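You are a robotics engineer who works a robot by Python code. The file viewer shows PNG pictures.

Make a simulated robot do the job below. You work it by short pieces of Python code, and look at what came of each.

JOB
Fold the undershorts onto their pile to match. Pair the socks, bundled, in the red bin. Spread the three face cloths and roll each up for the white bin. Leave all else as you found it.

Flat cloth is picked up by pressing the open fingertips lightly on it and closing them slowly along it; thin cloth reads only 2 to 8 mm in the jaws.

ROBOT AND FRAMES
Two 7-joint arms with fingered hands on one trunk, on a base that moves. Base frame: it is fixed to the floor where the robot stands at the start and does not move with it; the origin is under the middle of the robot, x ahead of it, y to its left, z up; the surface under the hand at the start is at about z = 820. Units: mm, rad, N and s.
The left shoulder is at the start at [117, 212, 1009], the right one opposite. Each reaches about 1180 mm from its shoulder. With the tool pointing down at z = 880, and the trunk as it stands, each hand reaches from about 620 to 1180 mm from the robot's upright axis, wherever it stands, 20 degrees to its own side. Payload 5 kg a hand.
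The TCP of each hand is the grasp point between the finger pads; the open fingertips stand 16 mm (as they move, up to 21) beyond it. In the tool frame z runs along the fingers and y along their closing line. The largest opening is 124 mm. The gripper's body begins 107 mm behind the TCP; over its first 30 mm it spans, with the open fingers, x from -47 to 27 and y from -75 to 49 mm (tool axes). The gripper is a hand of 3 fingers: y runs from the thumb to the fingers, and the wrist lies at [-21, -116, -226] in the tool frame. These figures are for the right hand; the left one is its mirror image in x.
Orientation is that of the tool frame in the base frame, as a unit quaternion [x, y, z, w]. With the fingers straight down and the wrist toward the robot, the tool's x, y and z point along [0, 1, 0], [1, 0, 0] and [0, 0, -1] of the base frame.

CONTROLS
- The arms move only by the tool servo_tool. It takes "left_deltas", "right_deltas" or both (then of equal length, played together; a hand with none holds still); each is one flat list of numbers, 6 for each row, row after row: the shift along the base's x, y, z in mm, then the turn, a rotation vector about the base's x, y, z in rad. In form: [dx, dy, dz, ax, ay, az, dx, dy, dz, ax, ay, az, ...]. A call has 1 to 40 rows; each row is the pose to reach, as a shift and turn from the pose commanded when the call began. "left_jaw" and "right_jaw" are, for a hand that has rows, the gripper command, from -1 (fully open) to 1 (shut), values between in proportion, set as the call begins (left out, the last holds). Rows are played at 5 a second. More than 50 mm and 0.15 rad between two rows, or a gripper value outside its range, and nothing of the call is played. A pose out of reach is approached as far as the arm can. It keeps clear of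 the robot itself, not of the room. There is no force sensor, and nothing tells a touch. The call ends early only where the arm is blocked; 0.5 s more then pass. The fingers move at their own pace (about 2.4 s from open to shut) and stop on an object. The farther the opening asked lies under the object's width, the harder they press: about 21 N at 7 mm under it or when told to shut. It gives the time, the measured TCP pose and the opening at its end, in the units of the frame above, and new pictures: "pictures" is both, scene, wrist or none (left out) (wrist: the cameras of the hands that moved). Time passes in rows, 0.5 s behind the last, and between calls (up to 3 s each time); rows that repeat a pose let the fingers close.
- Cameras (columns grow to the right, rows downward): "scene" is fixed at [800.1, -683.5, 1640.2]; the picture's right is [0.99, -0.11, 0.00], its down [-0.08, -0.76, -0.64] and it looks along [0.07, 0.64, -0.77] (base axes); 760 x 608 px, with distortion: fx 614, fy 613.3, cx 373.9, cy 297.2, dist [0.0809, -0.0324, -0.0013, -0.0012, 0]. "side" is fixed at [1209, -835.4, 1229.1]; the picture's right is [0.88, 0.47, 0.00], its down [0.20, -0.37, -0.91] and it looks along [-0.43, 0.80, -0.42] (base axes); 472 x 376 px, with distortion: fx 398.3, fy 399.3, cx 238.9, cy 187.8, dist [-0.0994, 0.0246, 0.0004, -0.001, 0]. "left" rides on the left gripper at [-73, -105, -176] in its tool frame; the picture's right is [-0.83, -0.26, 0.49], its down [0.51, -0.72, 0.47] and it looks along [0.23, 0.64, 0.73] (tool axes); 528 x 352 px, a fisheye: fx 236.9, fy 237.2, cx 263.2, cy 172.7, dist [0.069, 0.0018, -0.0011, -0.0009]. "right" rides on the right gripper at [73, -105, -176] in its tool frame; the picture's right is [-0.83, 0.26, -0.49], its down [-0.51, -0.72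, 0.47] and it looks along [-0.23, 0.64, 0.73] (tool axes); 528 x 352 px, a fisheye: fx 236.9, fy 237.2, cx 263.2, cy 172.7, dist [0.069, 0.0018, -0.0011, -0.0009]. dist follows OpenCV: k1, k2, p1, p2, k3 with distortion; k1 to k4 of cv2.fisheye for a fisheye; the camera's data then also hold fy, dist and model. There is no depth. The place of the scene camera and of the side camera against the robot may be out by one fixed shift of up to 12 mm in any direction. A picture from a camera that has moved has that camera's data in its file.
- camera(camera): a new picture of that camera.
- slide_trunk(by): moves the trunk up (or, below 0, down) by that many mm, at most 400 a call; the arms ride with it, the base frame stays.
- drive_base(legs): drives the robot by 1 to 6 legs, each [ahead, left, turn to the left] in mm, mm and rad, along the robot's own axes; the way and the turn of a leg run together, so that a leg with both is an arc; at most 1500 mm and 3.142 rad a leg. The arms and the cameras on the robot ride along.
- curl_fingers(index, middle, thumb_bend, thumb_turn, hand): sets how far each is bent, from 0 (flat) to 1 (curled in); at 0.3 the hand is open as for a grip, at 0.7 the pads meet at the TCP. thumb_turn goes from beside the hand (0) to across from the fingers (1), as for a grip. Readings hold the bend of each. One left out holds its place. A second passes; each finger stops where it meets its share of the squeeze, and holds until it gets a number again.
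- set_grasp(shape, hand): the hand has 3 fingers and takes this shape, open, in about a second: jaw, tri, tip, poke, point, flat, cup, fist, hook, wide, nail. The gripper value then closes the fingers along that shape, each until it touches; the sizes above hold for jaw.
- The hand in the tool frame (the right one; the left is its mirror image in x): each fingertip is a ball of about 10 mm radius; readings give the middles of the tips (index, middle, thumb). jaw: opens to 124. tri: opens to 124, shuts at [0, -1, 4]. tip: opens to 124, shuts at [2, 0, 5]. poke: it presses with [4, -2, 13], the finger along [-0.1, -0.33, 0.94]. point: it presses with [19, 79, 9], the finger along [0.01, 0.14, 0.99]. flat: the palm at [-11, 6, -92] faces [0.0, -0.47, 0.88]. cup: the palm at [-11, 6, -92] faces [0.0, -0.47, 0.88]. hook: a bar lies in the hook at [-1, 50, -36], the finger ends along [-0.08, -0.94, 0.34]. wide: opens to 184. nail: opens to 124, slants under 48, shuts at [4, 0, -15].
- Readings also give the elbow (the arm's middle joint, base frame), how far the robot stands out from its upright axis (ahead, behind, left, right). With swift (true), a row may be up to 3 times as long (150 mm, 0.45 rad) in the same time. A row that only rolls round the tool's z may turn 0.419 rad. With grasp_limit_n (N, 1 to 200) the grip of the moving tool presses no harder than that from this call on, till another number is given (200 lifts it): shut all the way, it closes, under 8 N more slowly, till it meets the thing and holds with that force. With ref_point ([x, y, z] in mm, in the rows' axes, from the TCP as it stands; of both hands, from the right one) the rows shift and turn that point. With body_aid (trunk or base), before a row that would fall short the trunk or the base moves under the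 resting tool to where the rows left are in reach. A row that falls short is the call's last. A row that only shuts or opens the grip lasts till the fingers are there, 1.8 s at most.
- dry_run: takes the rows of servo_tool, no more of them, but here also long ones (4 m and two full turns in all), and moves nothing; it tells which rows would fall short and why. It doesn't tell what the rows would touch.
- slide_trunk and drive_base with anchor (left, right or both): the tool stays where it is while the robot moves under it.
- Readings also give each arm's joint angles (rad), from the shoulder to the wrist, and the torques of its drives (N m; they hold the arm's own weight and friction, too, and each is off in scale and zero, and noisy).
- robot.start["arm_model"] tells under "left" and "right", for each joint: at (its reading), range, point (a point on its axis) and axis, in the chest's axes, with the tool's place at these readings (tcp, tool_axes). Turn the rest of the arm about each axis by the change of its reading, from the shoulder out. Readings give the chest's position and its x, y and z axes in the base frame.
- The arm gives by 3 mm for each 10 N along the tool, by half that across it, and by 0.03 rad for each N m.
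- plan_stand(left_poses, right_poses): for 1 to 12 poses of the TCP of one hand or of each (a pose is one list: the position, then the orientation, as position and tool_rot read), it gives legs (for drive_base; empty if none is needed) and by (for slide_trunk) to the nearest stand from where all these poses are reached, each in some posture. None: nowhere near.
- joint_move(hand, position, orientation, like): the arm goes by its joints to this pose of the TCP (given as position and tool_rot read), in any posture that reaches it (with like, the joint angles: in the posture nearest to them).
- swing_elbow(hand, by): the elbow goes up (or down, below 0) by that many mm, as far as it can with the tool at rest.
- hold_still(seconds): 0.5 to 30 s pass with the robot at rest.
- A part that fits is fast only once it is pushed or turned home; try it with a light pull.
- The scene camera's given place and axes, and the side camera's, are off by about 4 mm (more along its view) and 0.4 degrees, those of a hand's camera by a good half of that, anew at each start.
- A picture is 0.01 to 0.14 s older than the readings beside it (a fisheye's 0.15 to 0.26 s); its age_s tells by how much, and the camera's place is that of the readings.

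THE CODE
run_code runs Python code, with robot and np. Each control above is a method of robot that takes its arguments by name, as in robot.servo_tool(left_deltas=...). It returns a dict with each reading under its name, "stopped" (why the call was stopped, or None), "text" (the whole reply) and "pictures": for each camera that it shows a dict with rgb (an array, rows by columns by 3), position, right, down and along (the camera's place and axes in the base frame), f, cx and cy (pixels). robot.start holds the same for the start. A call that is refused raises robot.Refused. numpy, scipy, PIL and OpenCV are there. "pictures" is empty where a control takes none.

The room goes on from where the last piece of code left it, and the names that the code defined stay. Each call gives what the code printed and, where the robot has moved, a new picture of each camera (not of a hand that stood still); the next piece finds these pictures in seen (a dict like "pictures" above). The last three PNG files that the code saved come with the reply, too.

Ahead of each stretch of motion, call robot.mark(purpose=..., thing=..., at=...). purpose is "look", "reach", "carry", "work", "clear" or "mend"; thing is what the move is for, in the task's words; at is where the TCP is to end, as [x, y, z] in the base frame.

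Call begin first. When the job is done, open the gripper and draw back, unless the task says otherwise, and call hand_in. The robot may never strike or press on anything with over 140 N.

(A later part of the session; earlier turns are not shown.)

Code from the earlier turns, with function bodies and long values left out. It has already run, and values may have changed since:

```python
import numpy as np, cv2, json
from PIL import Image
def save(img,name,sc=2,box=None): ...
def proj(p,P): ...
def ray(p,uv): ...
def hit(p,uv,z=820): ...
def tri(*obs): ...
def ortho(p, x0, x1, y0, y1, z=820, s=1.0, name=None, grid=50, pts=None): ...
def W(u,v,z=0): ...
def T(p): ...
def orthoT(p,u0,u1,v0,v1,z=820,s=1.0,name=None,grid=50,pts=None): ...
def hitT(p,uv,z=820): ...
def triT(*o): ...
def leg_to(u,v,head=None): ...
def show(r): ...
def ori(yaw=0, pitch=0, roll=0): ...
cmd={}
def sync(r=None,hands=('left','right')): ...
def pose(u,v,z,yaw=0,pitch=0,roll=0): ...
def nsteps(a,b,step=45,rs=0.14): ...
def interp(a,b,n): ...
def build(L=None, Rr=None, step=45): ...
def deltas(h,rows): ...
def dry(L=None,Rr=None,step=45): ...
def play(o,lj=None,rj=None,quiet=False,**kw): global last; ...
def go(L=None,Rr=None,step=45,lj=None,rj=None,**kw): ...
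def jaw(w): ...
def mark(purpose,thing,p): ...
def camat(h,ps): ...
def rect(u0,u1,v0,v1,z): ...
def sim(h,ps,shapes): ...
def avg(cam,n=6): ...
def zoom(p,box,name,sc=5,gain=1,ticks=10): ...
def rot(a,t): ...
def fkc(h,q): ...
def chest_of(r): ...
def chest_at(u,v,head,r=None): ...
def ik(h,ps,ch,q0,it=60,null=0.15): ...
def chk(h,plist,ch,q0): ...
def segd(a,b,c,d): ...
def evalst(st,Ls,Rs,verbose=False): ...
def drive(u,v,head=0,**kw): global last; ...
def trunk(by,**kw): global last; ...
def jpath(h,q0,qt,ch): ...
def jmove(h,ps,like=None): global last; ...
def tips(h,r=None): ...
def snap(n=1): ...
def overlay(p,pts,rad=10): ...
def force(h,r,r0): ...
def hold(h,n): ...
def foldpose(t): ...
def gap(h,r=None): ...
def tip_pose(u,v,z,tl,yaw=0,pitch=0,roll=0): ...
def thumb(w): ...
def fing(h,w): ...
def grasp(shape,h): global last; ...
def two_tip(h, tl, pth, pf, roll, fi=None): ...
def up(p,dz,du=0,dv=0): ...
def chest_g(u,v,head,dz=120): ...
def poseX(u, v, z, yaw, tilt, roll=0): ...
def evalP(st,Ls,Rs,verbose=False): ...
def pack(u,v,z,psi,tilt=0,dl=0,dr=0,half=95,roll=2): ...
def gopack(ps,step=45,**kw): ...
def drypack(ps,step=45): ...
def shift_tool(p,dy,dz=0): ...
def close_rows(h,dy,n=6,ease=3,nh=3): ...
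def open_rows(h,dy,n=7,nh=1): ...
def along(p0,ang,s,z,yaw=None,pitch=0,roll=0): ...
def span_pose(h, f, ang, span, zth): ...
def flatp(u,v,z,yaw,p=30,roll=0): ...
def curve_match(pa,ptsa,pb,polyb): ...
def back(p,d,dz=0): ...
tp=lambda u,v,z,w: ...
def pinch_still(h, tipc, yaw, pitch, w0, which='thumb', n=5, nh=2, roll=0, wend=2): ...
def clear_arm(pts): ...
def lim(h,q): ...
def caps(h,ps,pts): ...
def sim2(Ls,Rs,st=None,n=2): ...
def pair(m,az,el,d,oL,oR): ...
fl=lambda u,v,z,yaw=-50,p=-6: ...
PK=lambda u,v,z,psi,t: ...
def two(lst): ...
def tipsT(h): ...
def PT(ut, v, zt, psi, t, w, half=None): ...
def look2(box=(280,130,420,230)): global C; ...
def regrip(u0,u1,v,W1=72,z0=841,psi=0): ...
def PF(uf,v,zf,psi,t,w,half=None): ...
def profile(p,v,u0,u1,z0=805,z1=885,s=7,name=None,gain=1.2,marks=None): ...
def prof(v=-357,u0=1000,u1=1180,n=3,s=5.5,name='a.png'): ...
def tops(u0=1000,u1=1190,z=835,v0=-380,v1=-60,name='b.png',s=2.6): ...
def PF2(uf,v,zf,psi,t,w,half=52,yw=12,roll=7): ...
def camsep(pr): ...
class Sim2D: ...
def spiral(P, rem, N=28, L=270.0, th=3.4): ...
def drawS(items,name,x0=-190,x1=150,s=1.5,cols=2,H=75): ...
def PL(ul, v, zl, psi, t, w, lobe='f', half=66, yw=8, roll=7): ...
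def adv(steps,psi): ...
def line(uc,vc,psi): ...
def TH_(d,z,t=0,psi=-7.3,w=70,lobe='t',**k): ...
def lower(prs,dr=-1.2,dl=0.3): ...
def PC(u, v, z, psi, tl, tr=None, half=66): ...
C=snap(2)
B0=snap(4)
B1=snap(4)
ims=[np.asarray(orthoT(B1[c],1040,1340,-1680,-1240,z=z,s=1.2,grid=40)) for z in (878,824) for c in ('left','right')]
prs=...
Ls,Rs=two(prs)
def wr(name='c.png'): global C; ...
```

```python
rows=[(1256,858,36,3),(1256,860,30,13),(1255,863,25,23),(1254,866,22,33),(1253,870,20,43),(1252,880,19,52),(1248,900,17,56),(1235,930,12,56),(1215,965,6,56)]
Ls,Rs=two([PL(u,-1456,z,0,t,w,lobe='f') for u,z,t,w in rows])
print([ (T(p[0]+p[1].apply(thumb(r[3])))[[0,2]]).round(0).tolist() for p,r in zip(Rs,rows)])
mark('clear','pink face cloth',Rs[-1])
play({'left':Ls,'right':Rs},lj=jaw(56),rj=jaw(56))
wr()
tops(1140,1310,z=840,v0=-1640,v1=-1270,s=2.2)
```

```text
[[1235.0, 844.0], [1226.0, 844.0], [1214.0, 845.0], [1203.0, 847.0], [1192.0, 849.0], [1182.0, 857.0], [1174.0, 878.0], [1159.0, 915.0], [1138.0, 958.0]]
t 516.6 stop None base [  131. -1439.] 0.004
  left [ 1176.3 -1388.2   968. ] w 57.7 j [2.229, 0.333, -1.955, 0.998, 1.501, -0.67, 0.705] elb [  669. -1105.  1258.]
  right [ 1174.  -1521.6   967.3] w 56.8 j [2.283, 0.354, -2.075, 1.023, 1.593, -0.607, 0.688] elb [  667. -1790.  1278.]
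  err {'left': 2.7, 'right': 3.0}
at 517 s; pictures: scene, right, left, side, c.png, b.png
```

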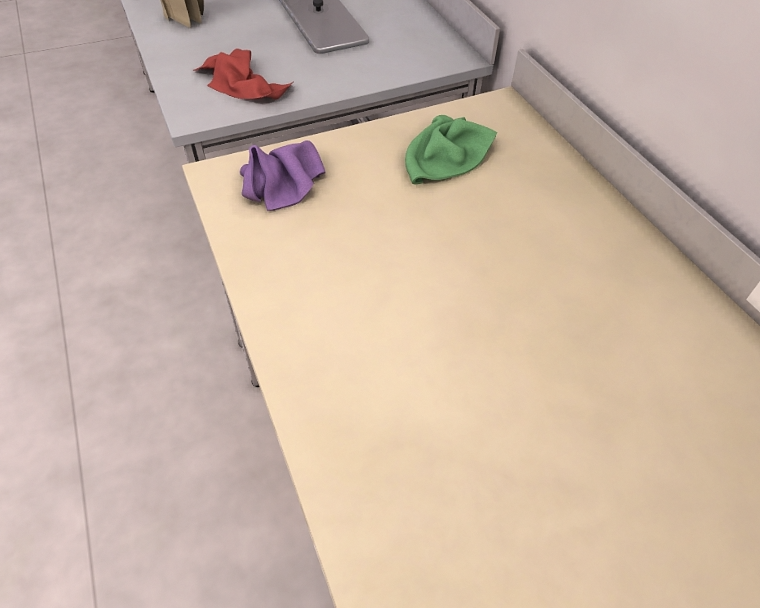

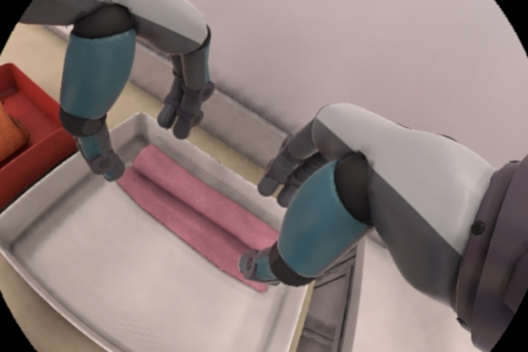

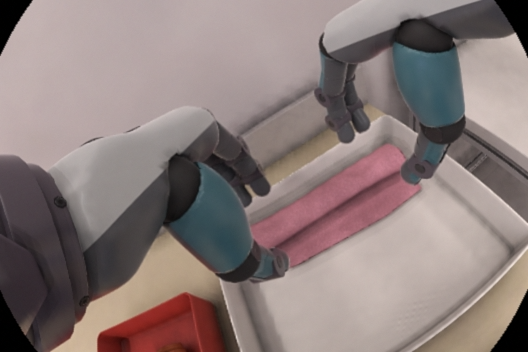

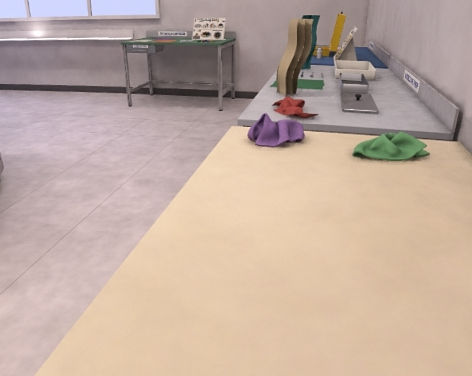

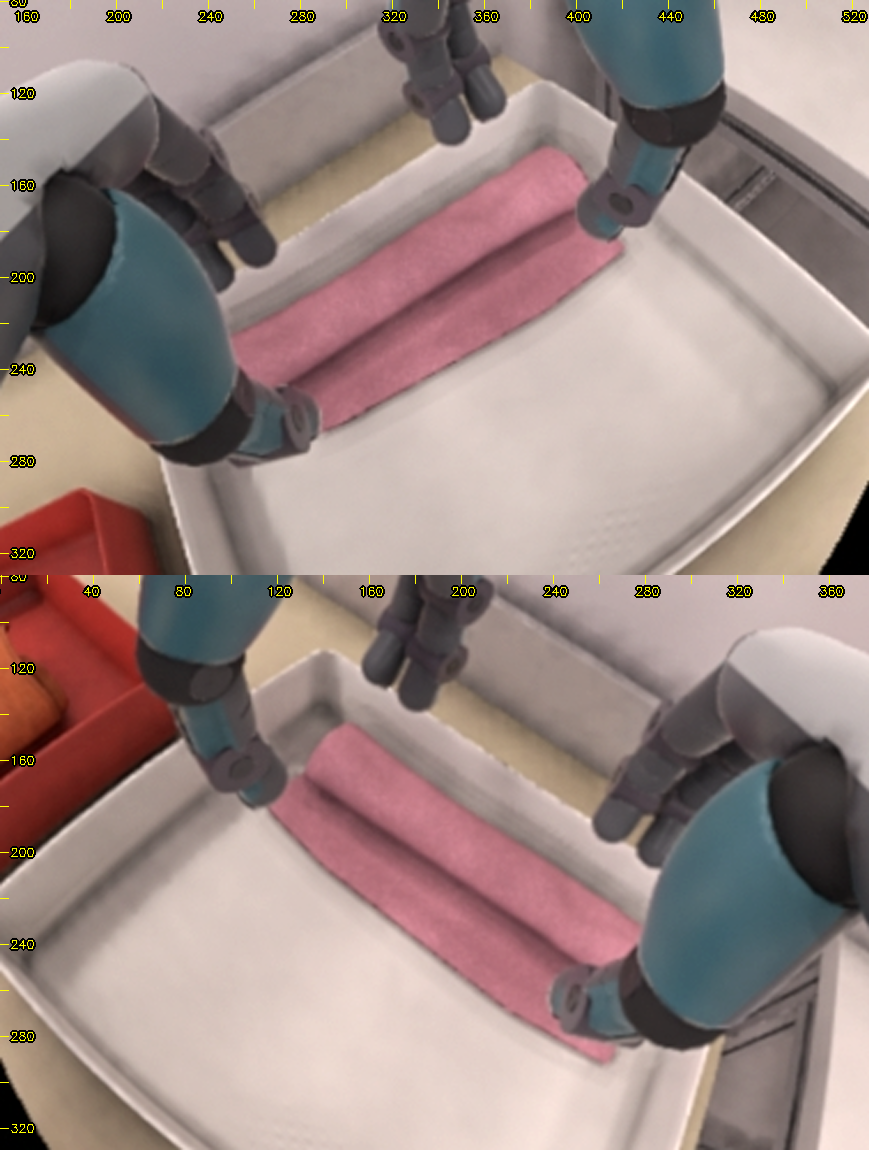

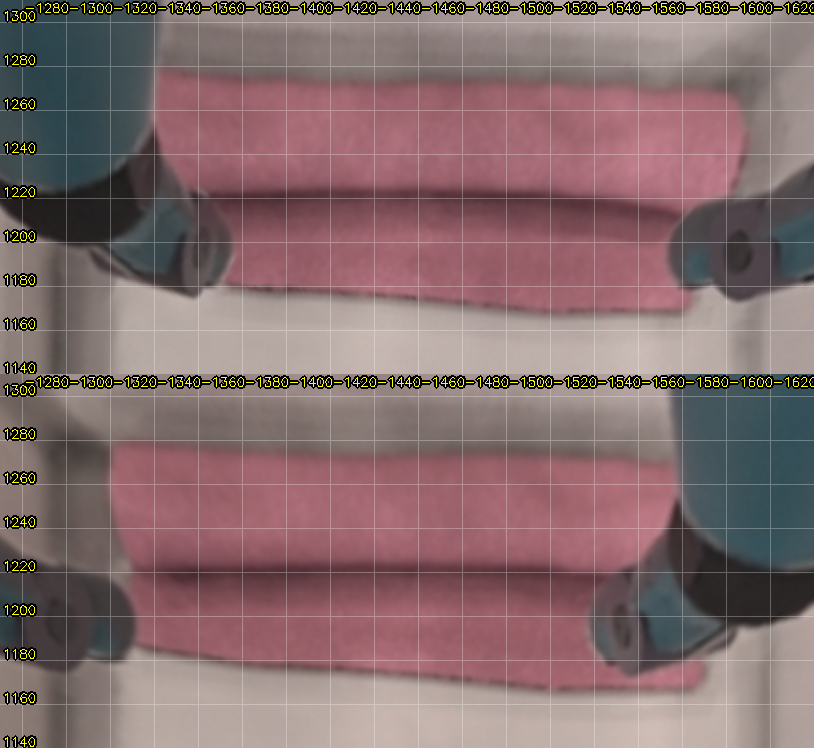

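```python
rows=[(1165,950,12),(1195,928,20),(1222,904,28),(1243,886,35),(1252,875,38),(1250,866.5,38),(1239,864,38),(1226,863.5,34),(1213,863.5,26),(1201,863.5,18),(1190,863.5,10),(1181,863,2)]
Ls,Rs=two(lower([PL(u,-1455,z,-2,t,22,lobe='t') for u,z,t in rows],dr=-0.5,dl=-0.5))
print([ (T(p[0]+p[1].apply([0,21.5,5]))[[0,2]]).round(0).tolist() for p in Rs])
mark('mend','pink face cloth',Rs[-1])
play({'left':Ls,'right':Rs},lj=jaw(22),rj=jaw(22))
print(tipsT('left'),tipsT('right'))
wr()
tops(1120,1300,z=840,v0=-1640,v1=-1270,s=2.2)
```

```text
[[1206.0, 958.0], [1234.0, 941.0], [1259.0, 923.0], [1277.0, 910.0], [1285.0, 901.0], [1283.0, 892.0], [1272.0, 890.0], [1260.0, 887.0], [1250.0, 881.0], [1241.0, 876.0], [1231.0, 870.0], [1222.0, 863.0]]
t 520.5 stop None base [  131. -1439.] 0.004
  left [ 1206.3 -1387.8   865.5] w 21.6 j [2.023, 0.197, -1.792, 0.639, 1.613, -0.696, 0.356] elb [  683. -1172.  1162.]
  right [ 1201.1 -1520.2   867.3] w 23.6 j [2.086, 0.25, -1.958, 0.744, 1.637, -0.639, 0.524] elb [  683. -1740.  1187.]
  err {'left': 2.8, 'right': 1.5}
[[ 1224. -1401.   862.]
 [ 1229. -1376.   860.]
 [ 1183. -1386.   861.]] [[ 1220. -1509.   864.]
 [ 1224. -1532.   862.]
 [ 1179. -1523.   864.]]
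at 521 s; pictures: scene, right, left, side, c.png, b.png
```

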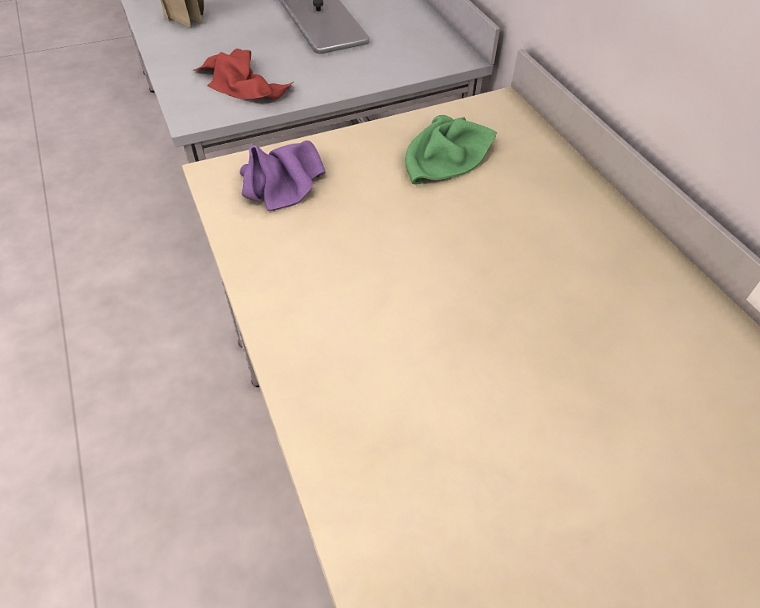

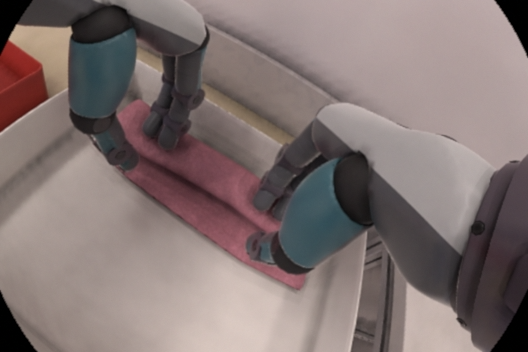

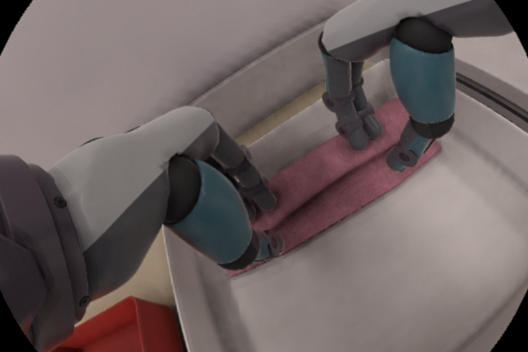

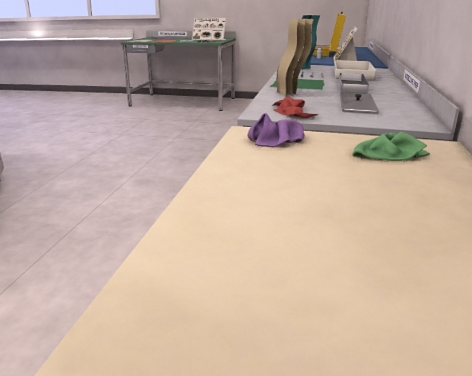

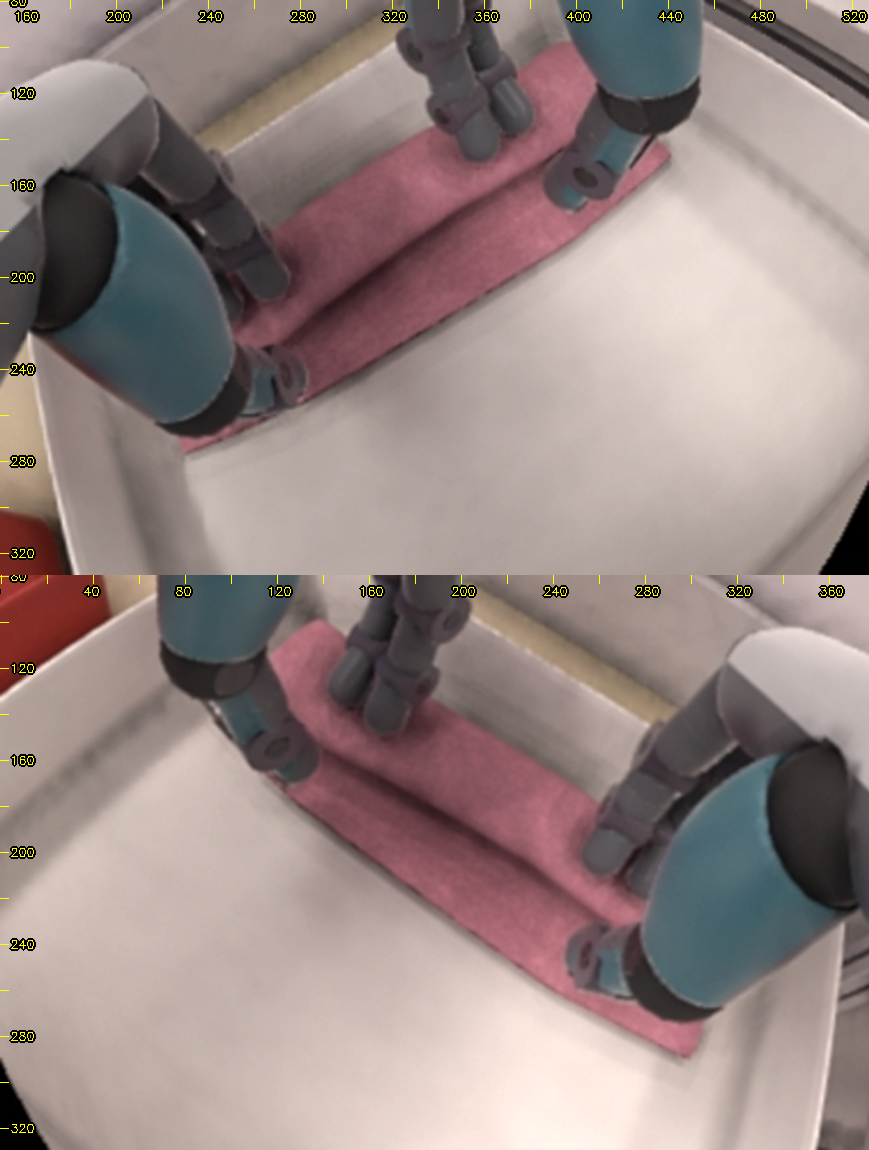

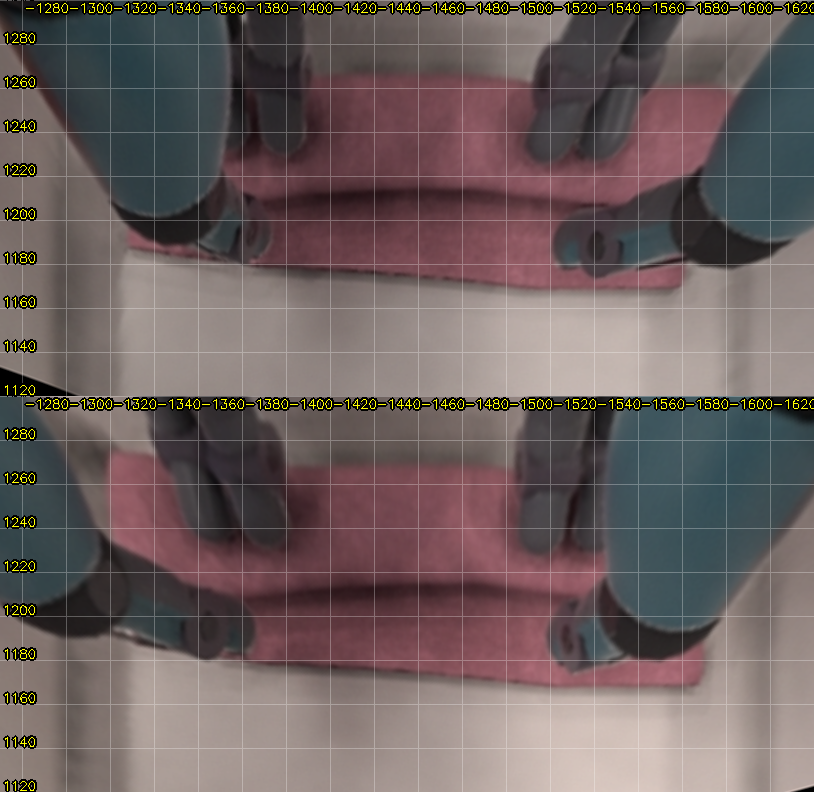

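```python
rows=[(1183,874,9,26),(1203,882,17,30),(1226,882,25,30),(1244,879,33,30),(1253,872,39,30),(1253,863,41,30),(1247,859,41,30),(1235,857.5,41,30),(1222,857,39,30),(1210,857,31,30),(1199,857,23,30),(1189,857,15,30),(1181,857,7,30),(1174,857.5,-1,30),(1169,858,-8,30)]
Ls,Rs=two(lower([PL(u,-1455,z,-2,t,w,lobe='t') for u,z,t,w in rows],dr=-1,dl=0.3))
print([ (T(p[0]+p[1].apply([0,25.5,5]))[[0,2]]).round(0).tolist() for p in Rs])
mark('mend','pink face cloth',Rs[-1])
play({'left':Ls,'right':Rs},lj=jaw(30),rj=jaw(30))
print(tipsT('left'),tipsT('right'))
wr()
tops(1110,1290,z=840,v0=-1640,v1=-1270,s=2.2)
```

```text
[[1230.0, 880.0], [1250.0, 895.0], [1271.0, 902.0], [1286.0, 905.0], [1291.0, 903.0], [1290.0, 895.0], [1284.0, 891.0], [1272.0, 890.0], [1260.0, 888.0], [1252.0, 882.0], [1245.0, 875.0], [1237.0, 868.0], [1230.0, 861.0], [1223.0, 855.0], [1218.0, 849.0]]
t 525.7 stop None base [  131. -1439.] 0.004
  left [ 1198.  -1390.1   857.5] w 28.6 j [1.976, -0.016, -1.655, 0.18, 1.761, -0.918, 0.021] elb [  685. -1272.  1145.]
  right [ 1192.2 -1520.8   857. ] w 31.8 j [2.005, 0.129, -1.756, 0.44, 1.728, -0.888, 0.253] elb [  687. -1683.  1159.]
  err {'left': 1.1, 'right': 1.6}
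[[ 1218. -1404.   850.]
 [ 1224. -1380.   847.]
 [ 1172. -1386.   857.]] [[ 1214. -1510.   850.]
 [ 1218. -1532.   847.]
 [ 1167. -1522.   858.]]
at 526 s; pictures: scene, right, left, side, c.png, b.png
```

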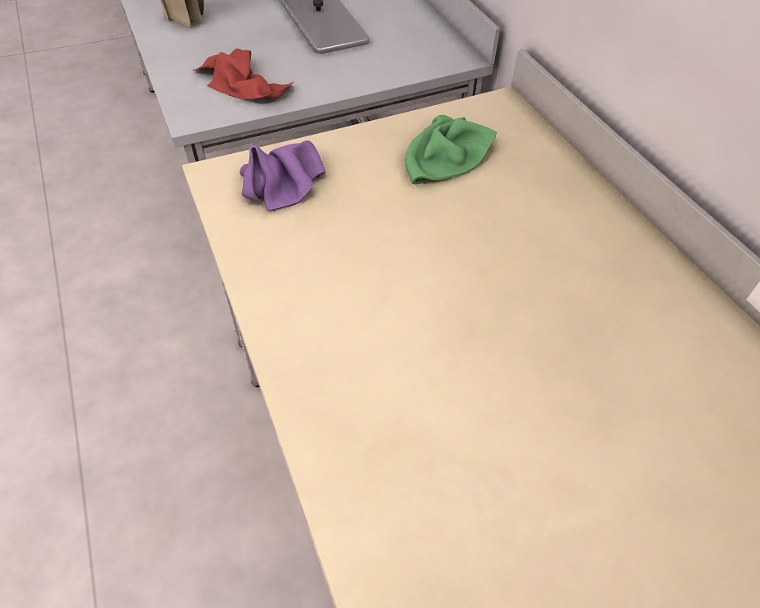

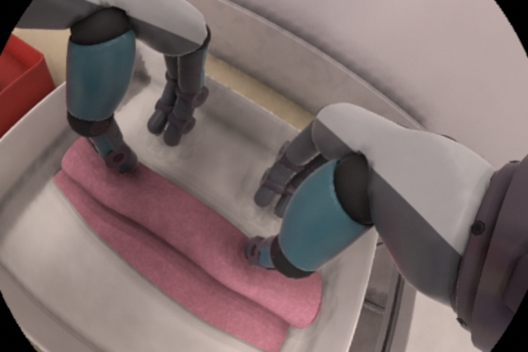

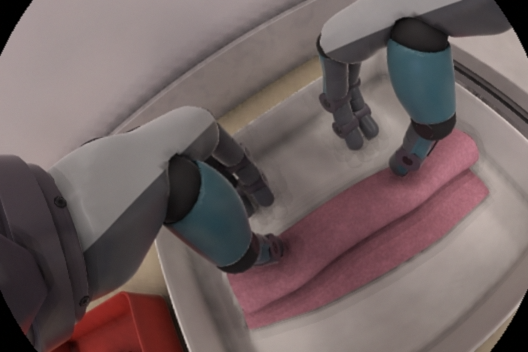

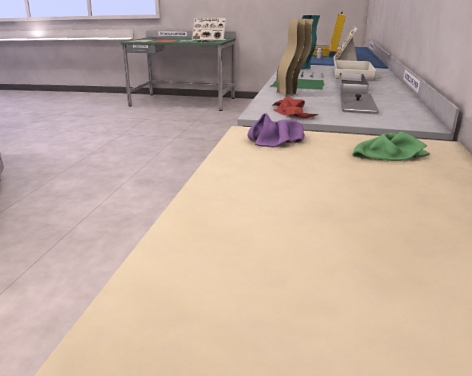

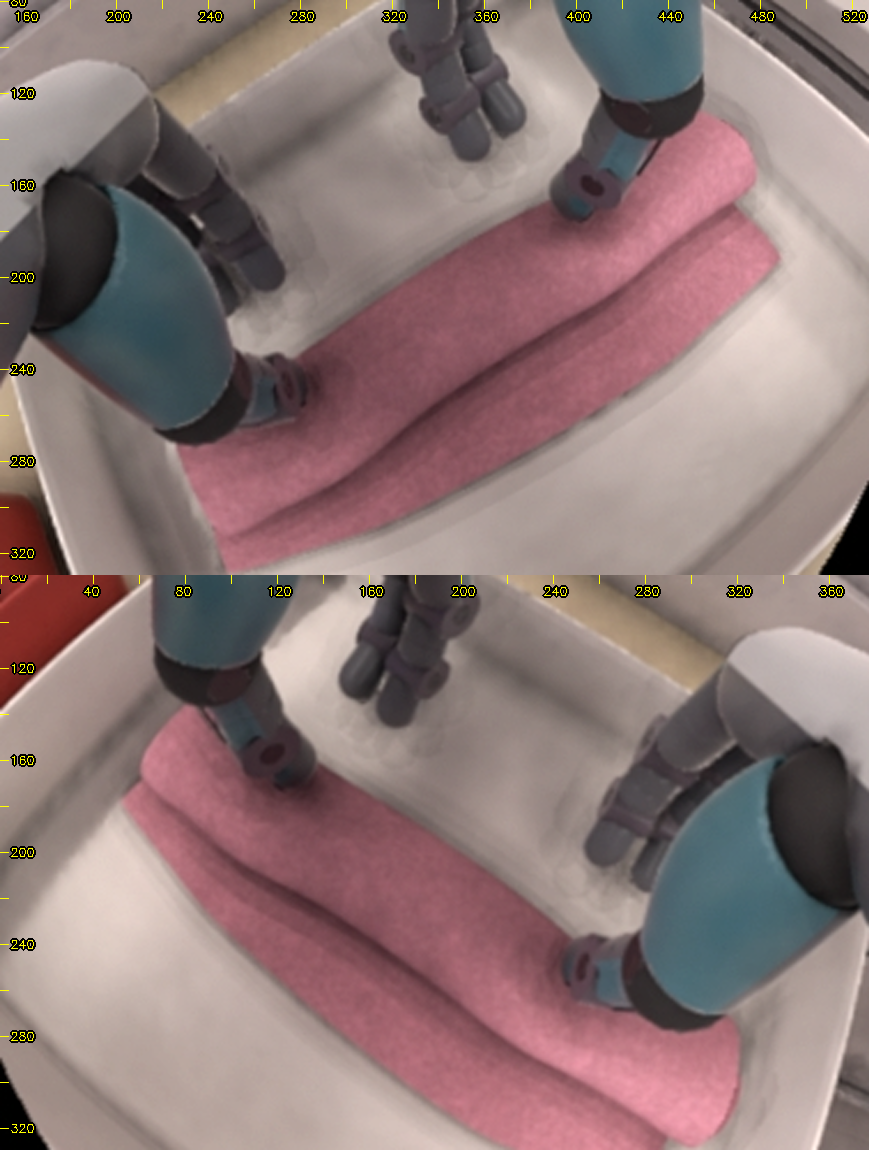

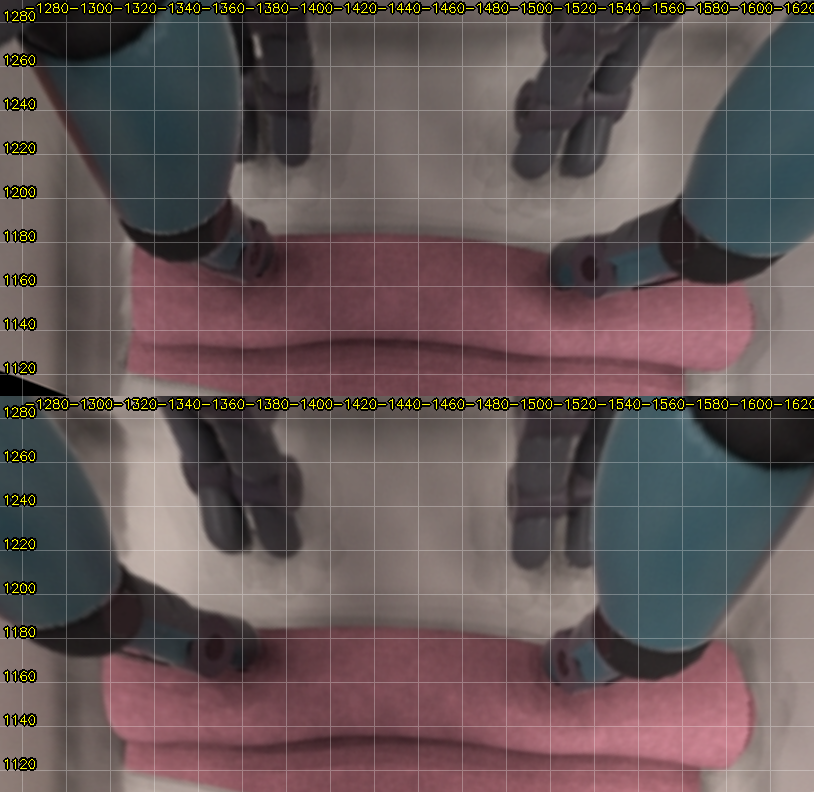

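```python
tops(1070,1250,z=830,v0=-1640,v1=-1270,s=2.2,name='a.png')
rows=[(1161,860,-8,24),(1150,861,-8,18),(1138,861.5,-8,18),(1126,862,-8,18),(1116,862,-8,18)]
Ls,Rs=two(lower([PL(u,-1455,z,-2.5-0.3*i,t,w,lobe='t') for i,(u,z,t,w) in enumerate(rows)],dr=-1,dl=0.5))
mark('mend','pink face cloth',Rs[-1])
play({'left':Ls,'right':Rs},lj=jaw(18),rj=jaw(18))
print(tipsT('left'),tipsT('right'))
wr()
tops(1050,1230,z=836,v0=-1640,v1=-1270,s=2.2)
```

```text
t 527.1 stop None base [  131. -1439.] 0.004
  left [ 1141.8 -1390.5   862.3] w 18.9 j [2.014, 0.302, -1.7, 0.855, 1.529, -0.874, 0.442] elb [  675. -1119.  1166.]
  right [ 1132.6 -1521.8   861.6] w 17.6 j [2.101, 0.347, -1.892, 0.948, 1.583, -0.822, 0.648] elb [  672. -1785.  1197.]
  err {'left': 1.6, 'right': 0.6}
[[ 1158. -1403.   857.]
 [ 1162. -1379.   853.]
 [ 1122. -1387.   862.]] [[ 1146. -1512.   857.]
 [ 1150. -1535.   852.]
 [ 1115. -1522.   861.]]
at 527 s; pictures: scene, right, left, side, a.png, c.png, b.png
```

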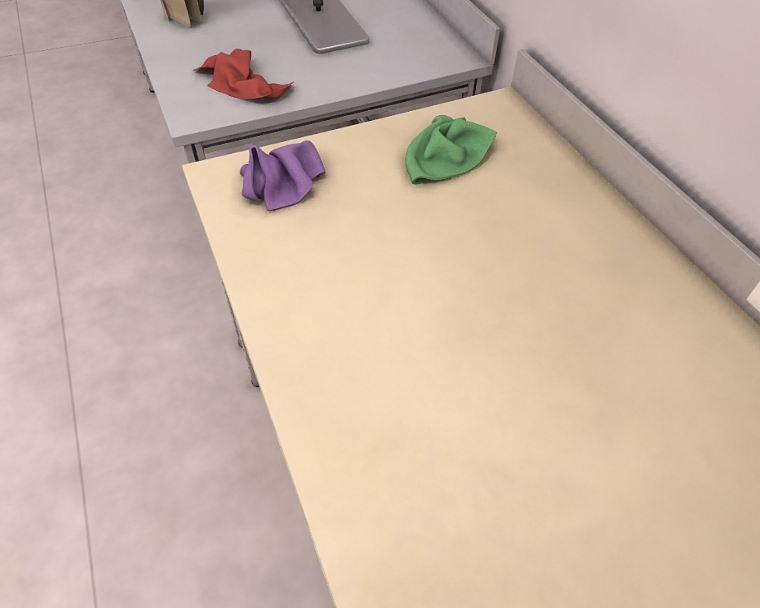

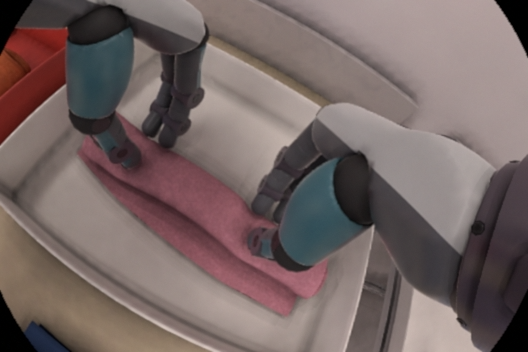

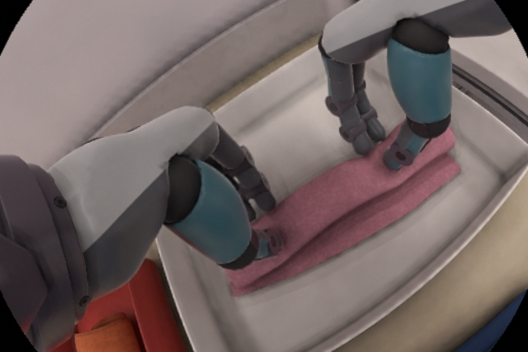

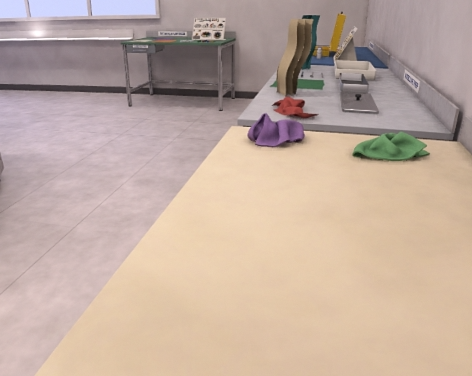

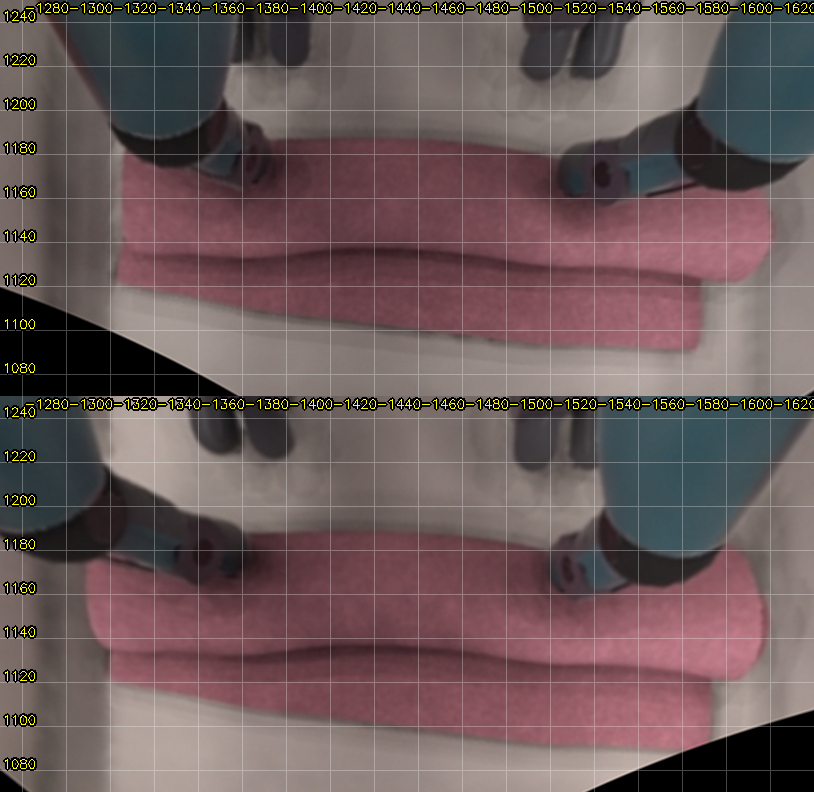

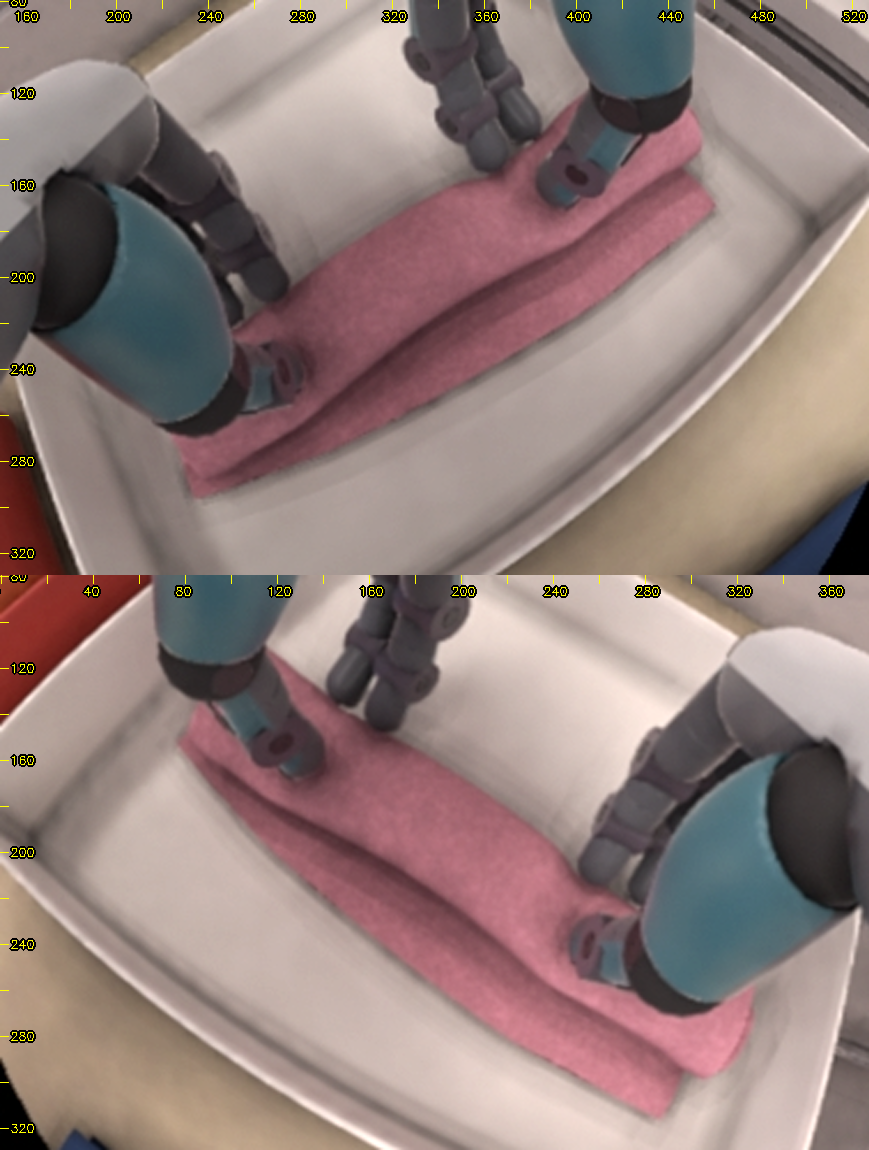

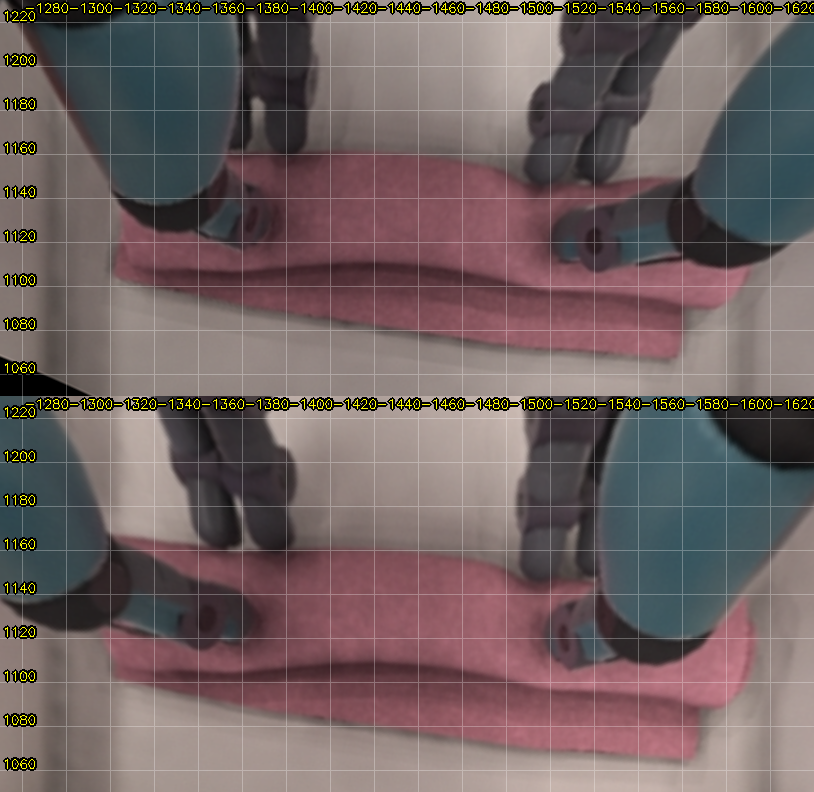

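```python
o=adv([((6,7),3.5),((14,17),6.5),((24,29),8),((35,42),9)],-4.5)
mark('mend','pink face cloth',o['right'][-1])
play(o)
print(tipsT('left'),tipsT('right'))
wr()
tops(1020,1200,z=836,v0=-1640,v1=-1270,s=2.2)
```

```text
t 529.4 stop None base [  131. -1439.] 0.004
  left [ 1105.2 -1386.7   873.1] w 18.9 j [2.056, 0.396, -1.747, 1.061, 1.48, -0.866, 0.578] elb [  660. -1076.  1183.]
  right [ 1090.  -1516.9   871.9] w 18.4 j [2.159, 0.429, -1.941, 1.161, 1.508, -0.815, 0.808] elb [  659. -1821.  1225.]
  err {'left': 1.4, 'right': 2.2}
[[ 1121. -1400.   868.]
 [ 1126. -1375.   864.]
 [ 1085. -1383.   873.]] [[ 1107. -1507.   865.]
 [ 1108. -1531.   862.]
 [ 1071. -1518.   871.]]
at 529 s; pictures: scene, right, left, side, c.png, b.png
```

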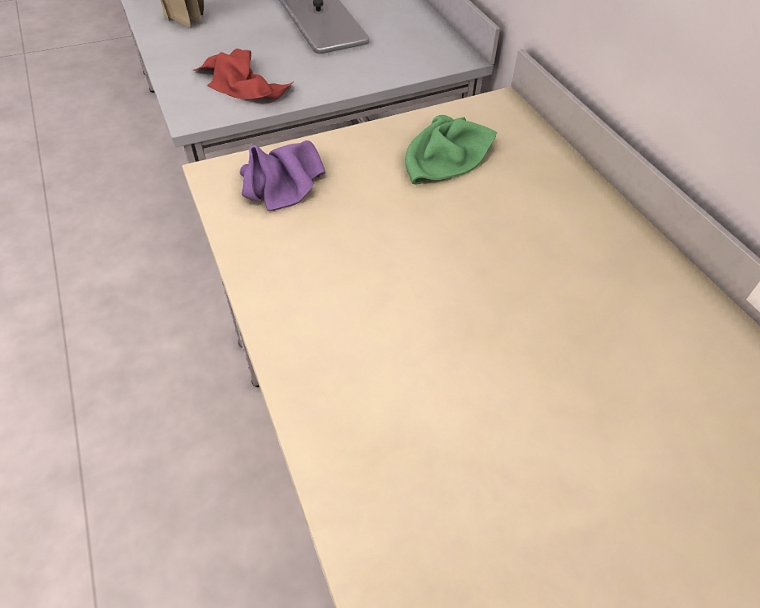

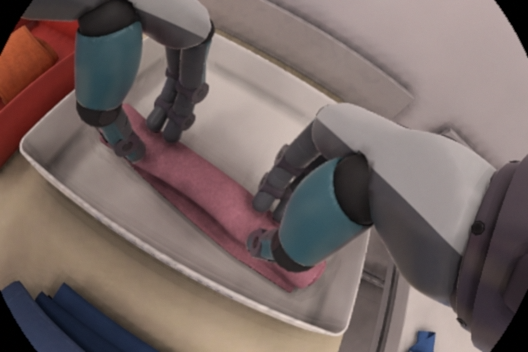

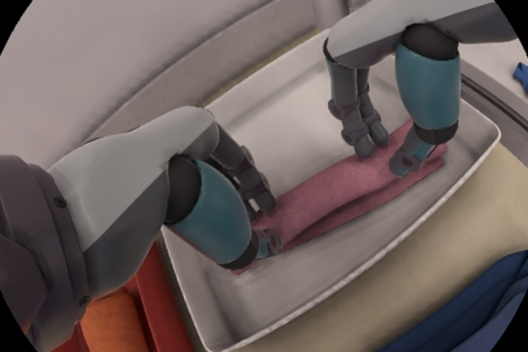

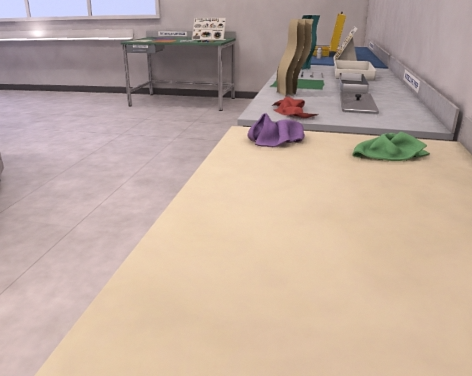

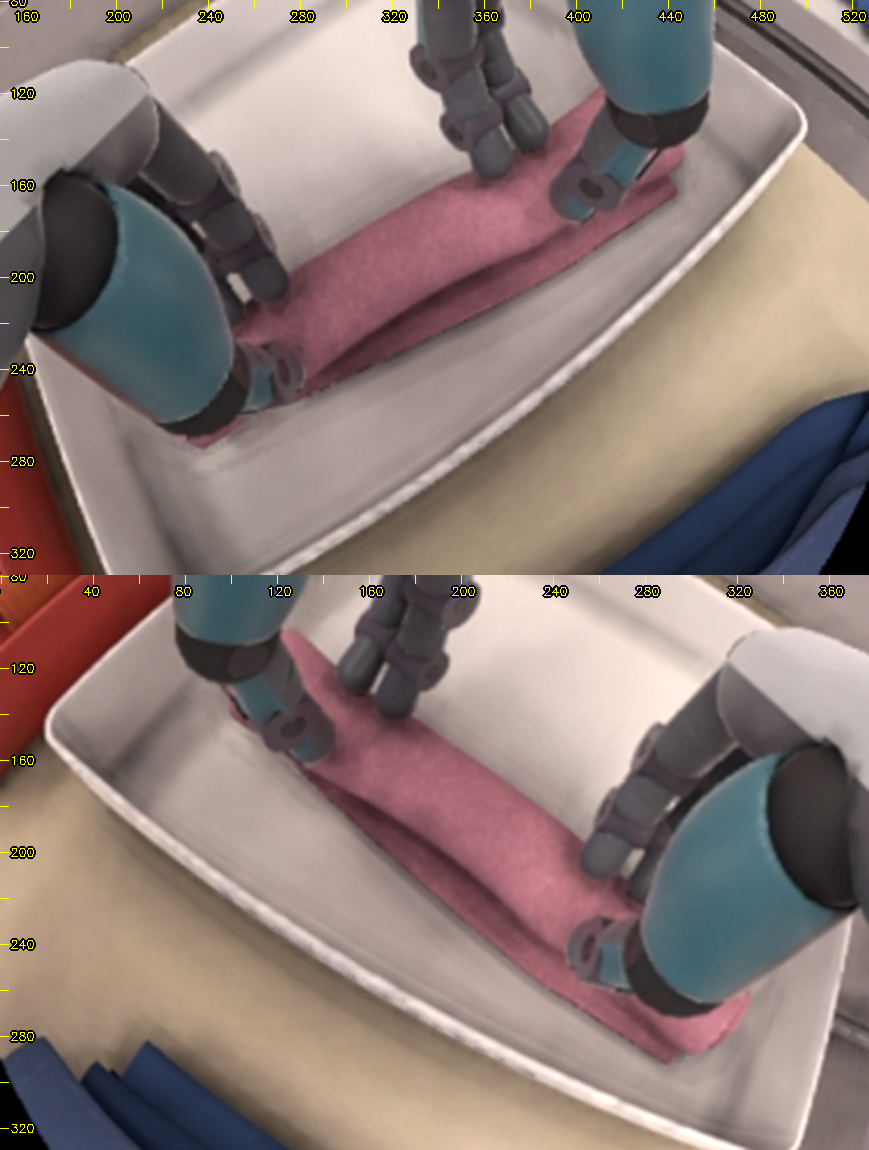

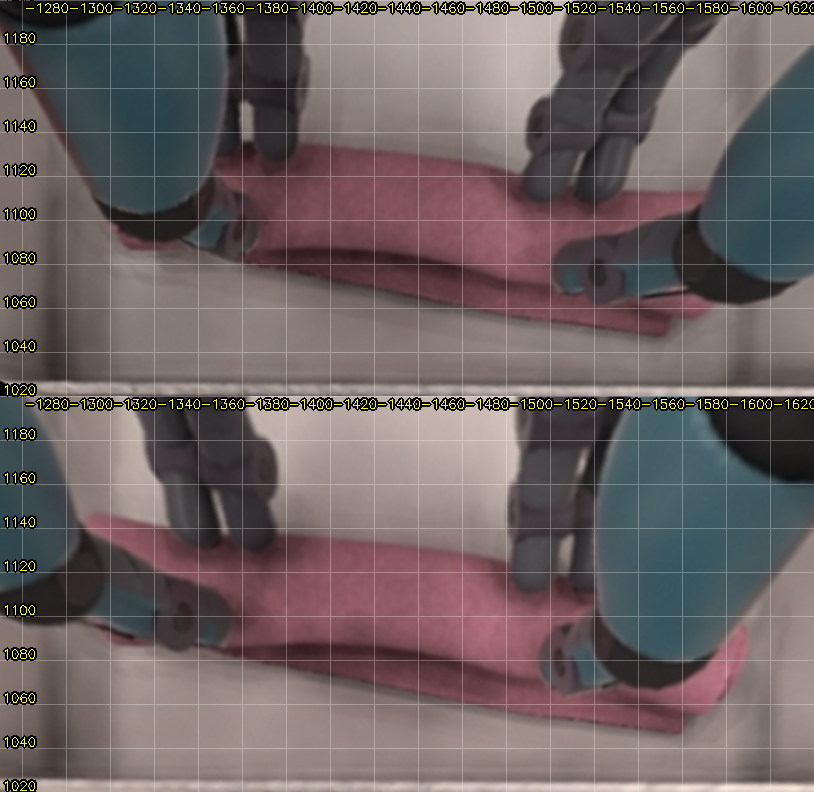

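```python
rows=[(1114,865,-7,-1,22),(1112,865,-7,7,23),(1110,865,-7,15,23),(1109,865,-7,22,23),(1120,865,-6.5,23,23),(1145,865,-5,23,23),(1172,865,-3.5,23,23),(1198,865,-2,23,23)]
Ls,Rs=two([PL(u,-1454,z,ps,t,w,lobe='f') for u,z,ps,t,w in rows])
print(T(Ls[0][0]),T(cmd['left'][0]),T(Rs[0][0]),T(cmd['right'][0]))
mark('mend','pink face cloth',Rs[-1])
play({'left':Ls,'right':Rs},lj=jaw(23),rj=jaw(23))
print(tipsT('left'),tipsT('right'))
wr()
tops(1110,1290,z=836,v0=-1640,v1=-1270,s=2.2)
```

```text
[ 1101.08 -1385.92   870.33] [ 1106.05 -1387.73   872.6 ] [ 1085.   -1516.93   870.33] [ 1090.55 -1518.9    871.1 ]
t 531.5 stop None base [  131. -1439.] 0.004
  left [ 1177.2 -1386.    861.6] w 23.0 j [1.939, 0.449, -1.719, 1.166, 0.567, -0.513, 1.213] elb [  651. -1055.  1130.]
  right [ 1174.6 -1518.8   862.3] w 24.2 j [2.121, 0.421, -2.061, 1.203, 0.527, -0.503, 1.59] elb [  660. -1822.  1199.]
  err {'left': 1.8, 'right': 1.5}
[[ 1196. -1400.   866.]
 [ 1202. -1375.   865.]
 [ 1159. -1383.   850.]] [[ 1195. -1508.   866.]
 [ 1199. -1532.   866.]
 [ 1156. -1521.   850.]]
at 532 s; pictures: scene, right, left, side, c.png, b.png
```

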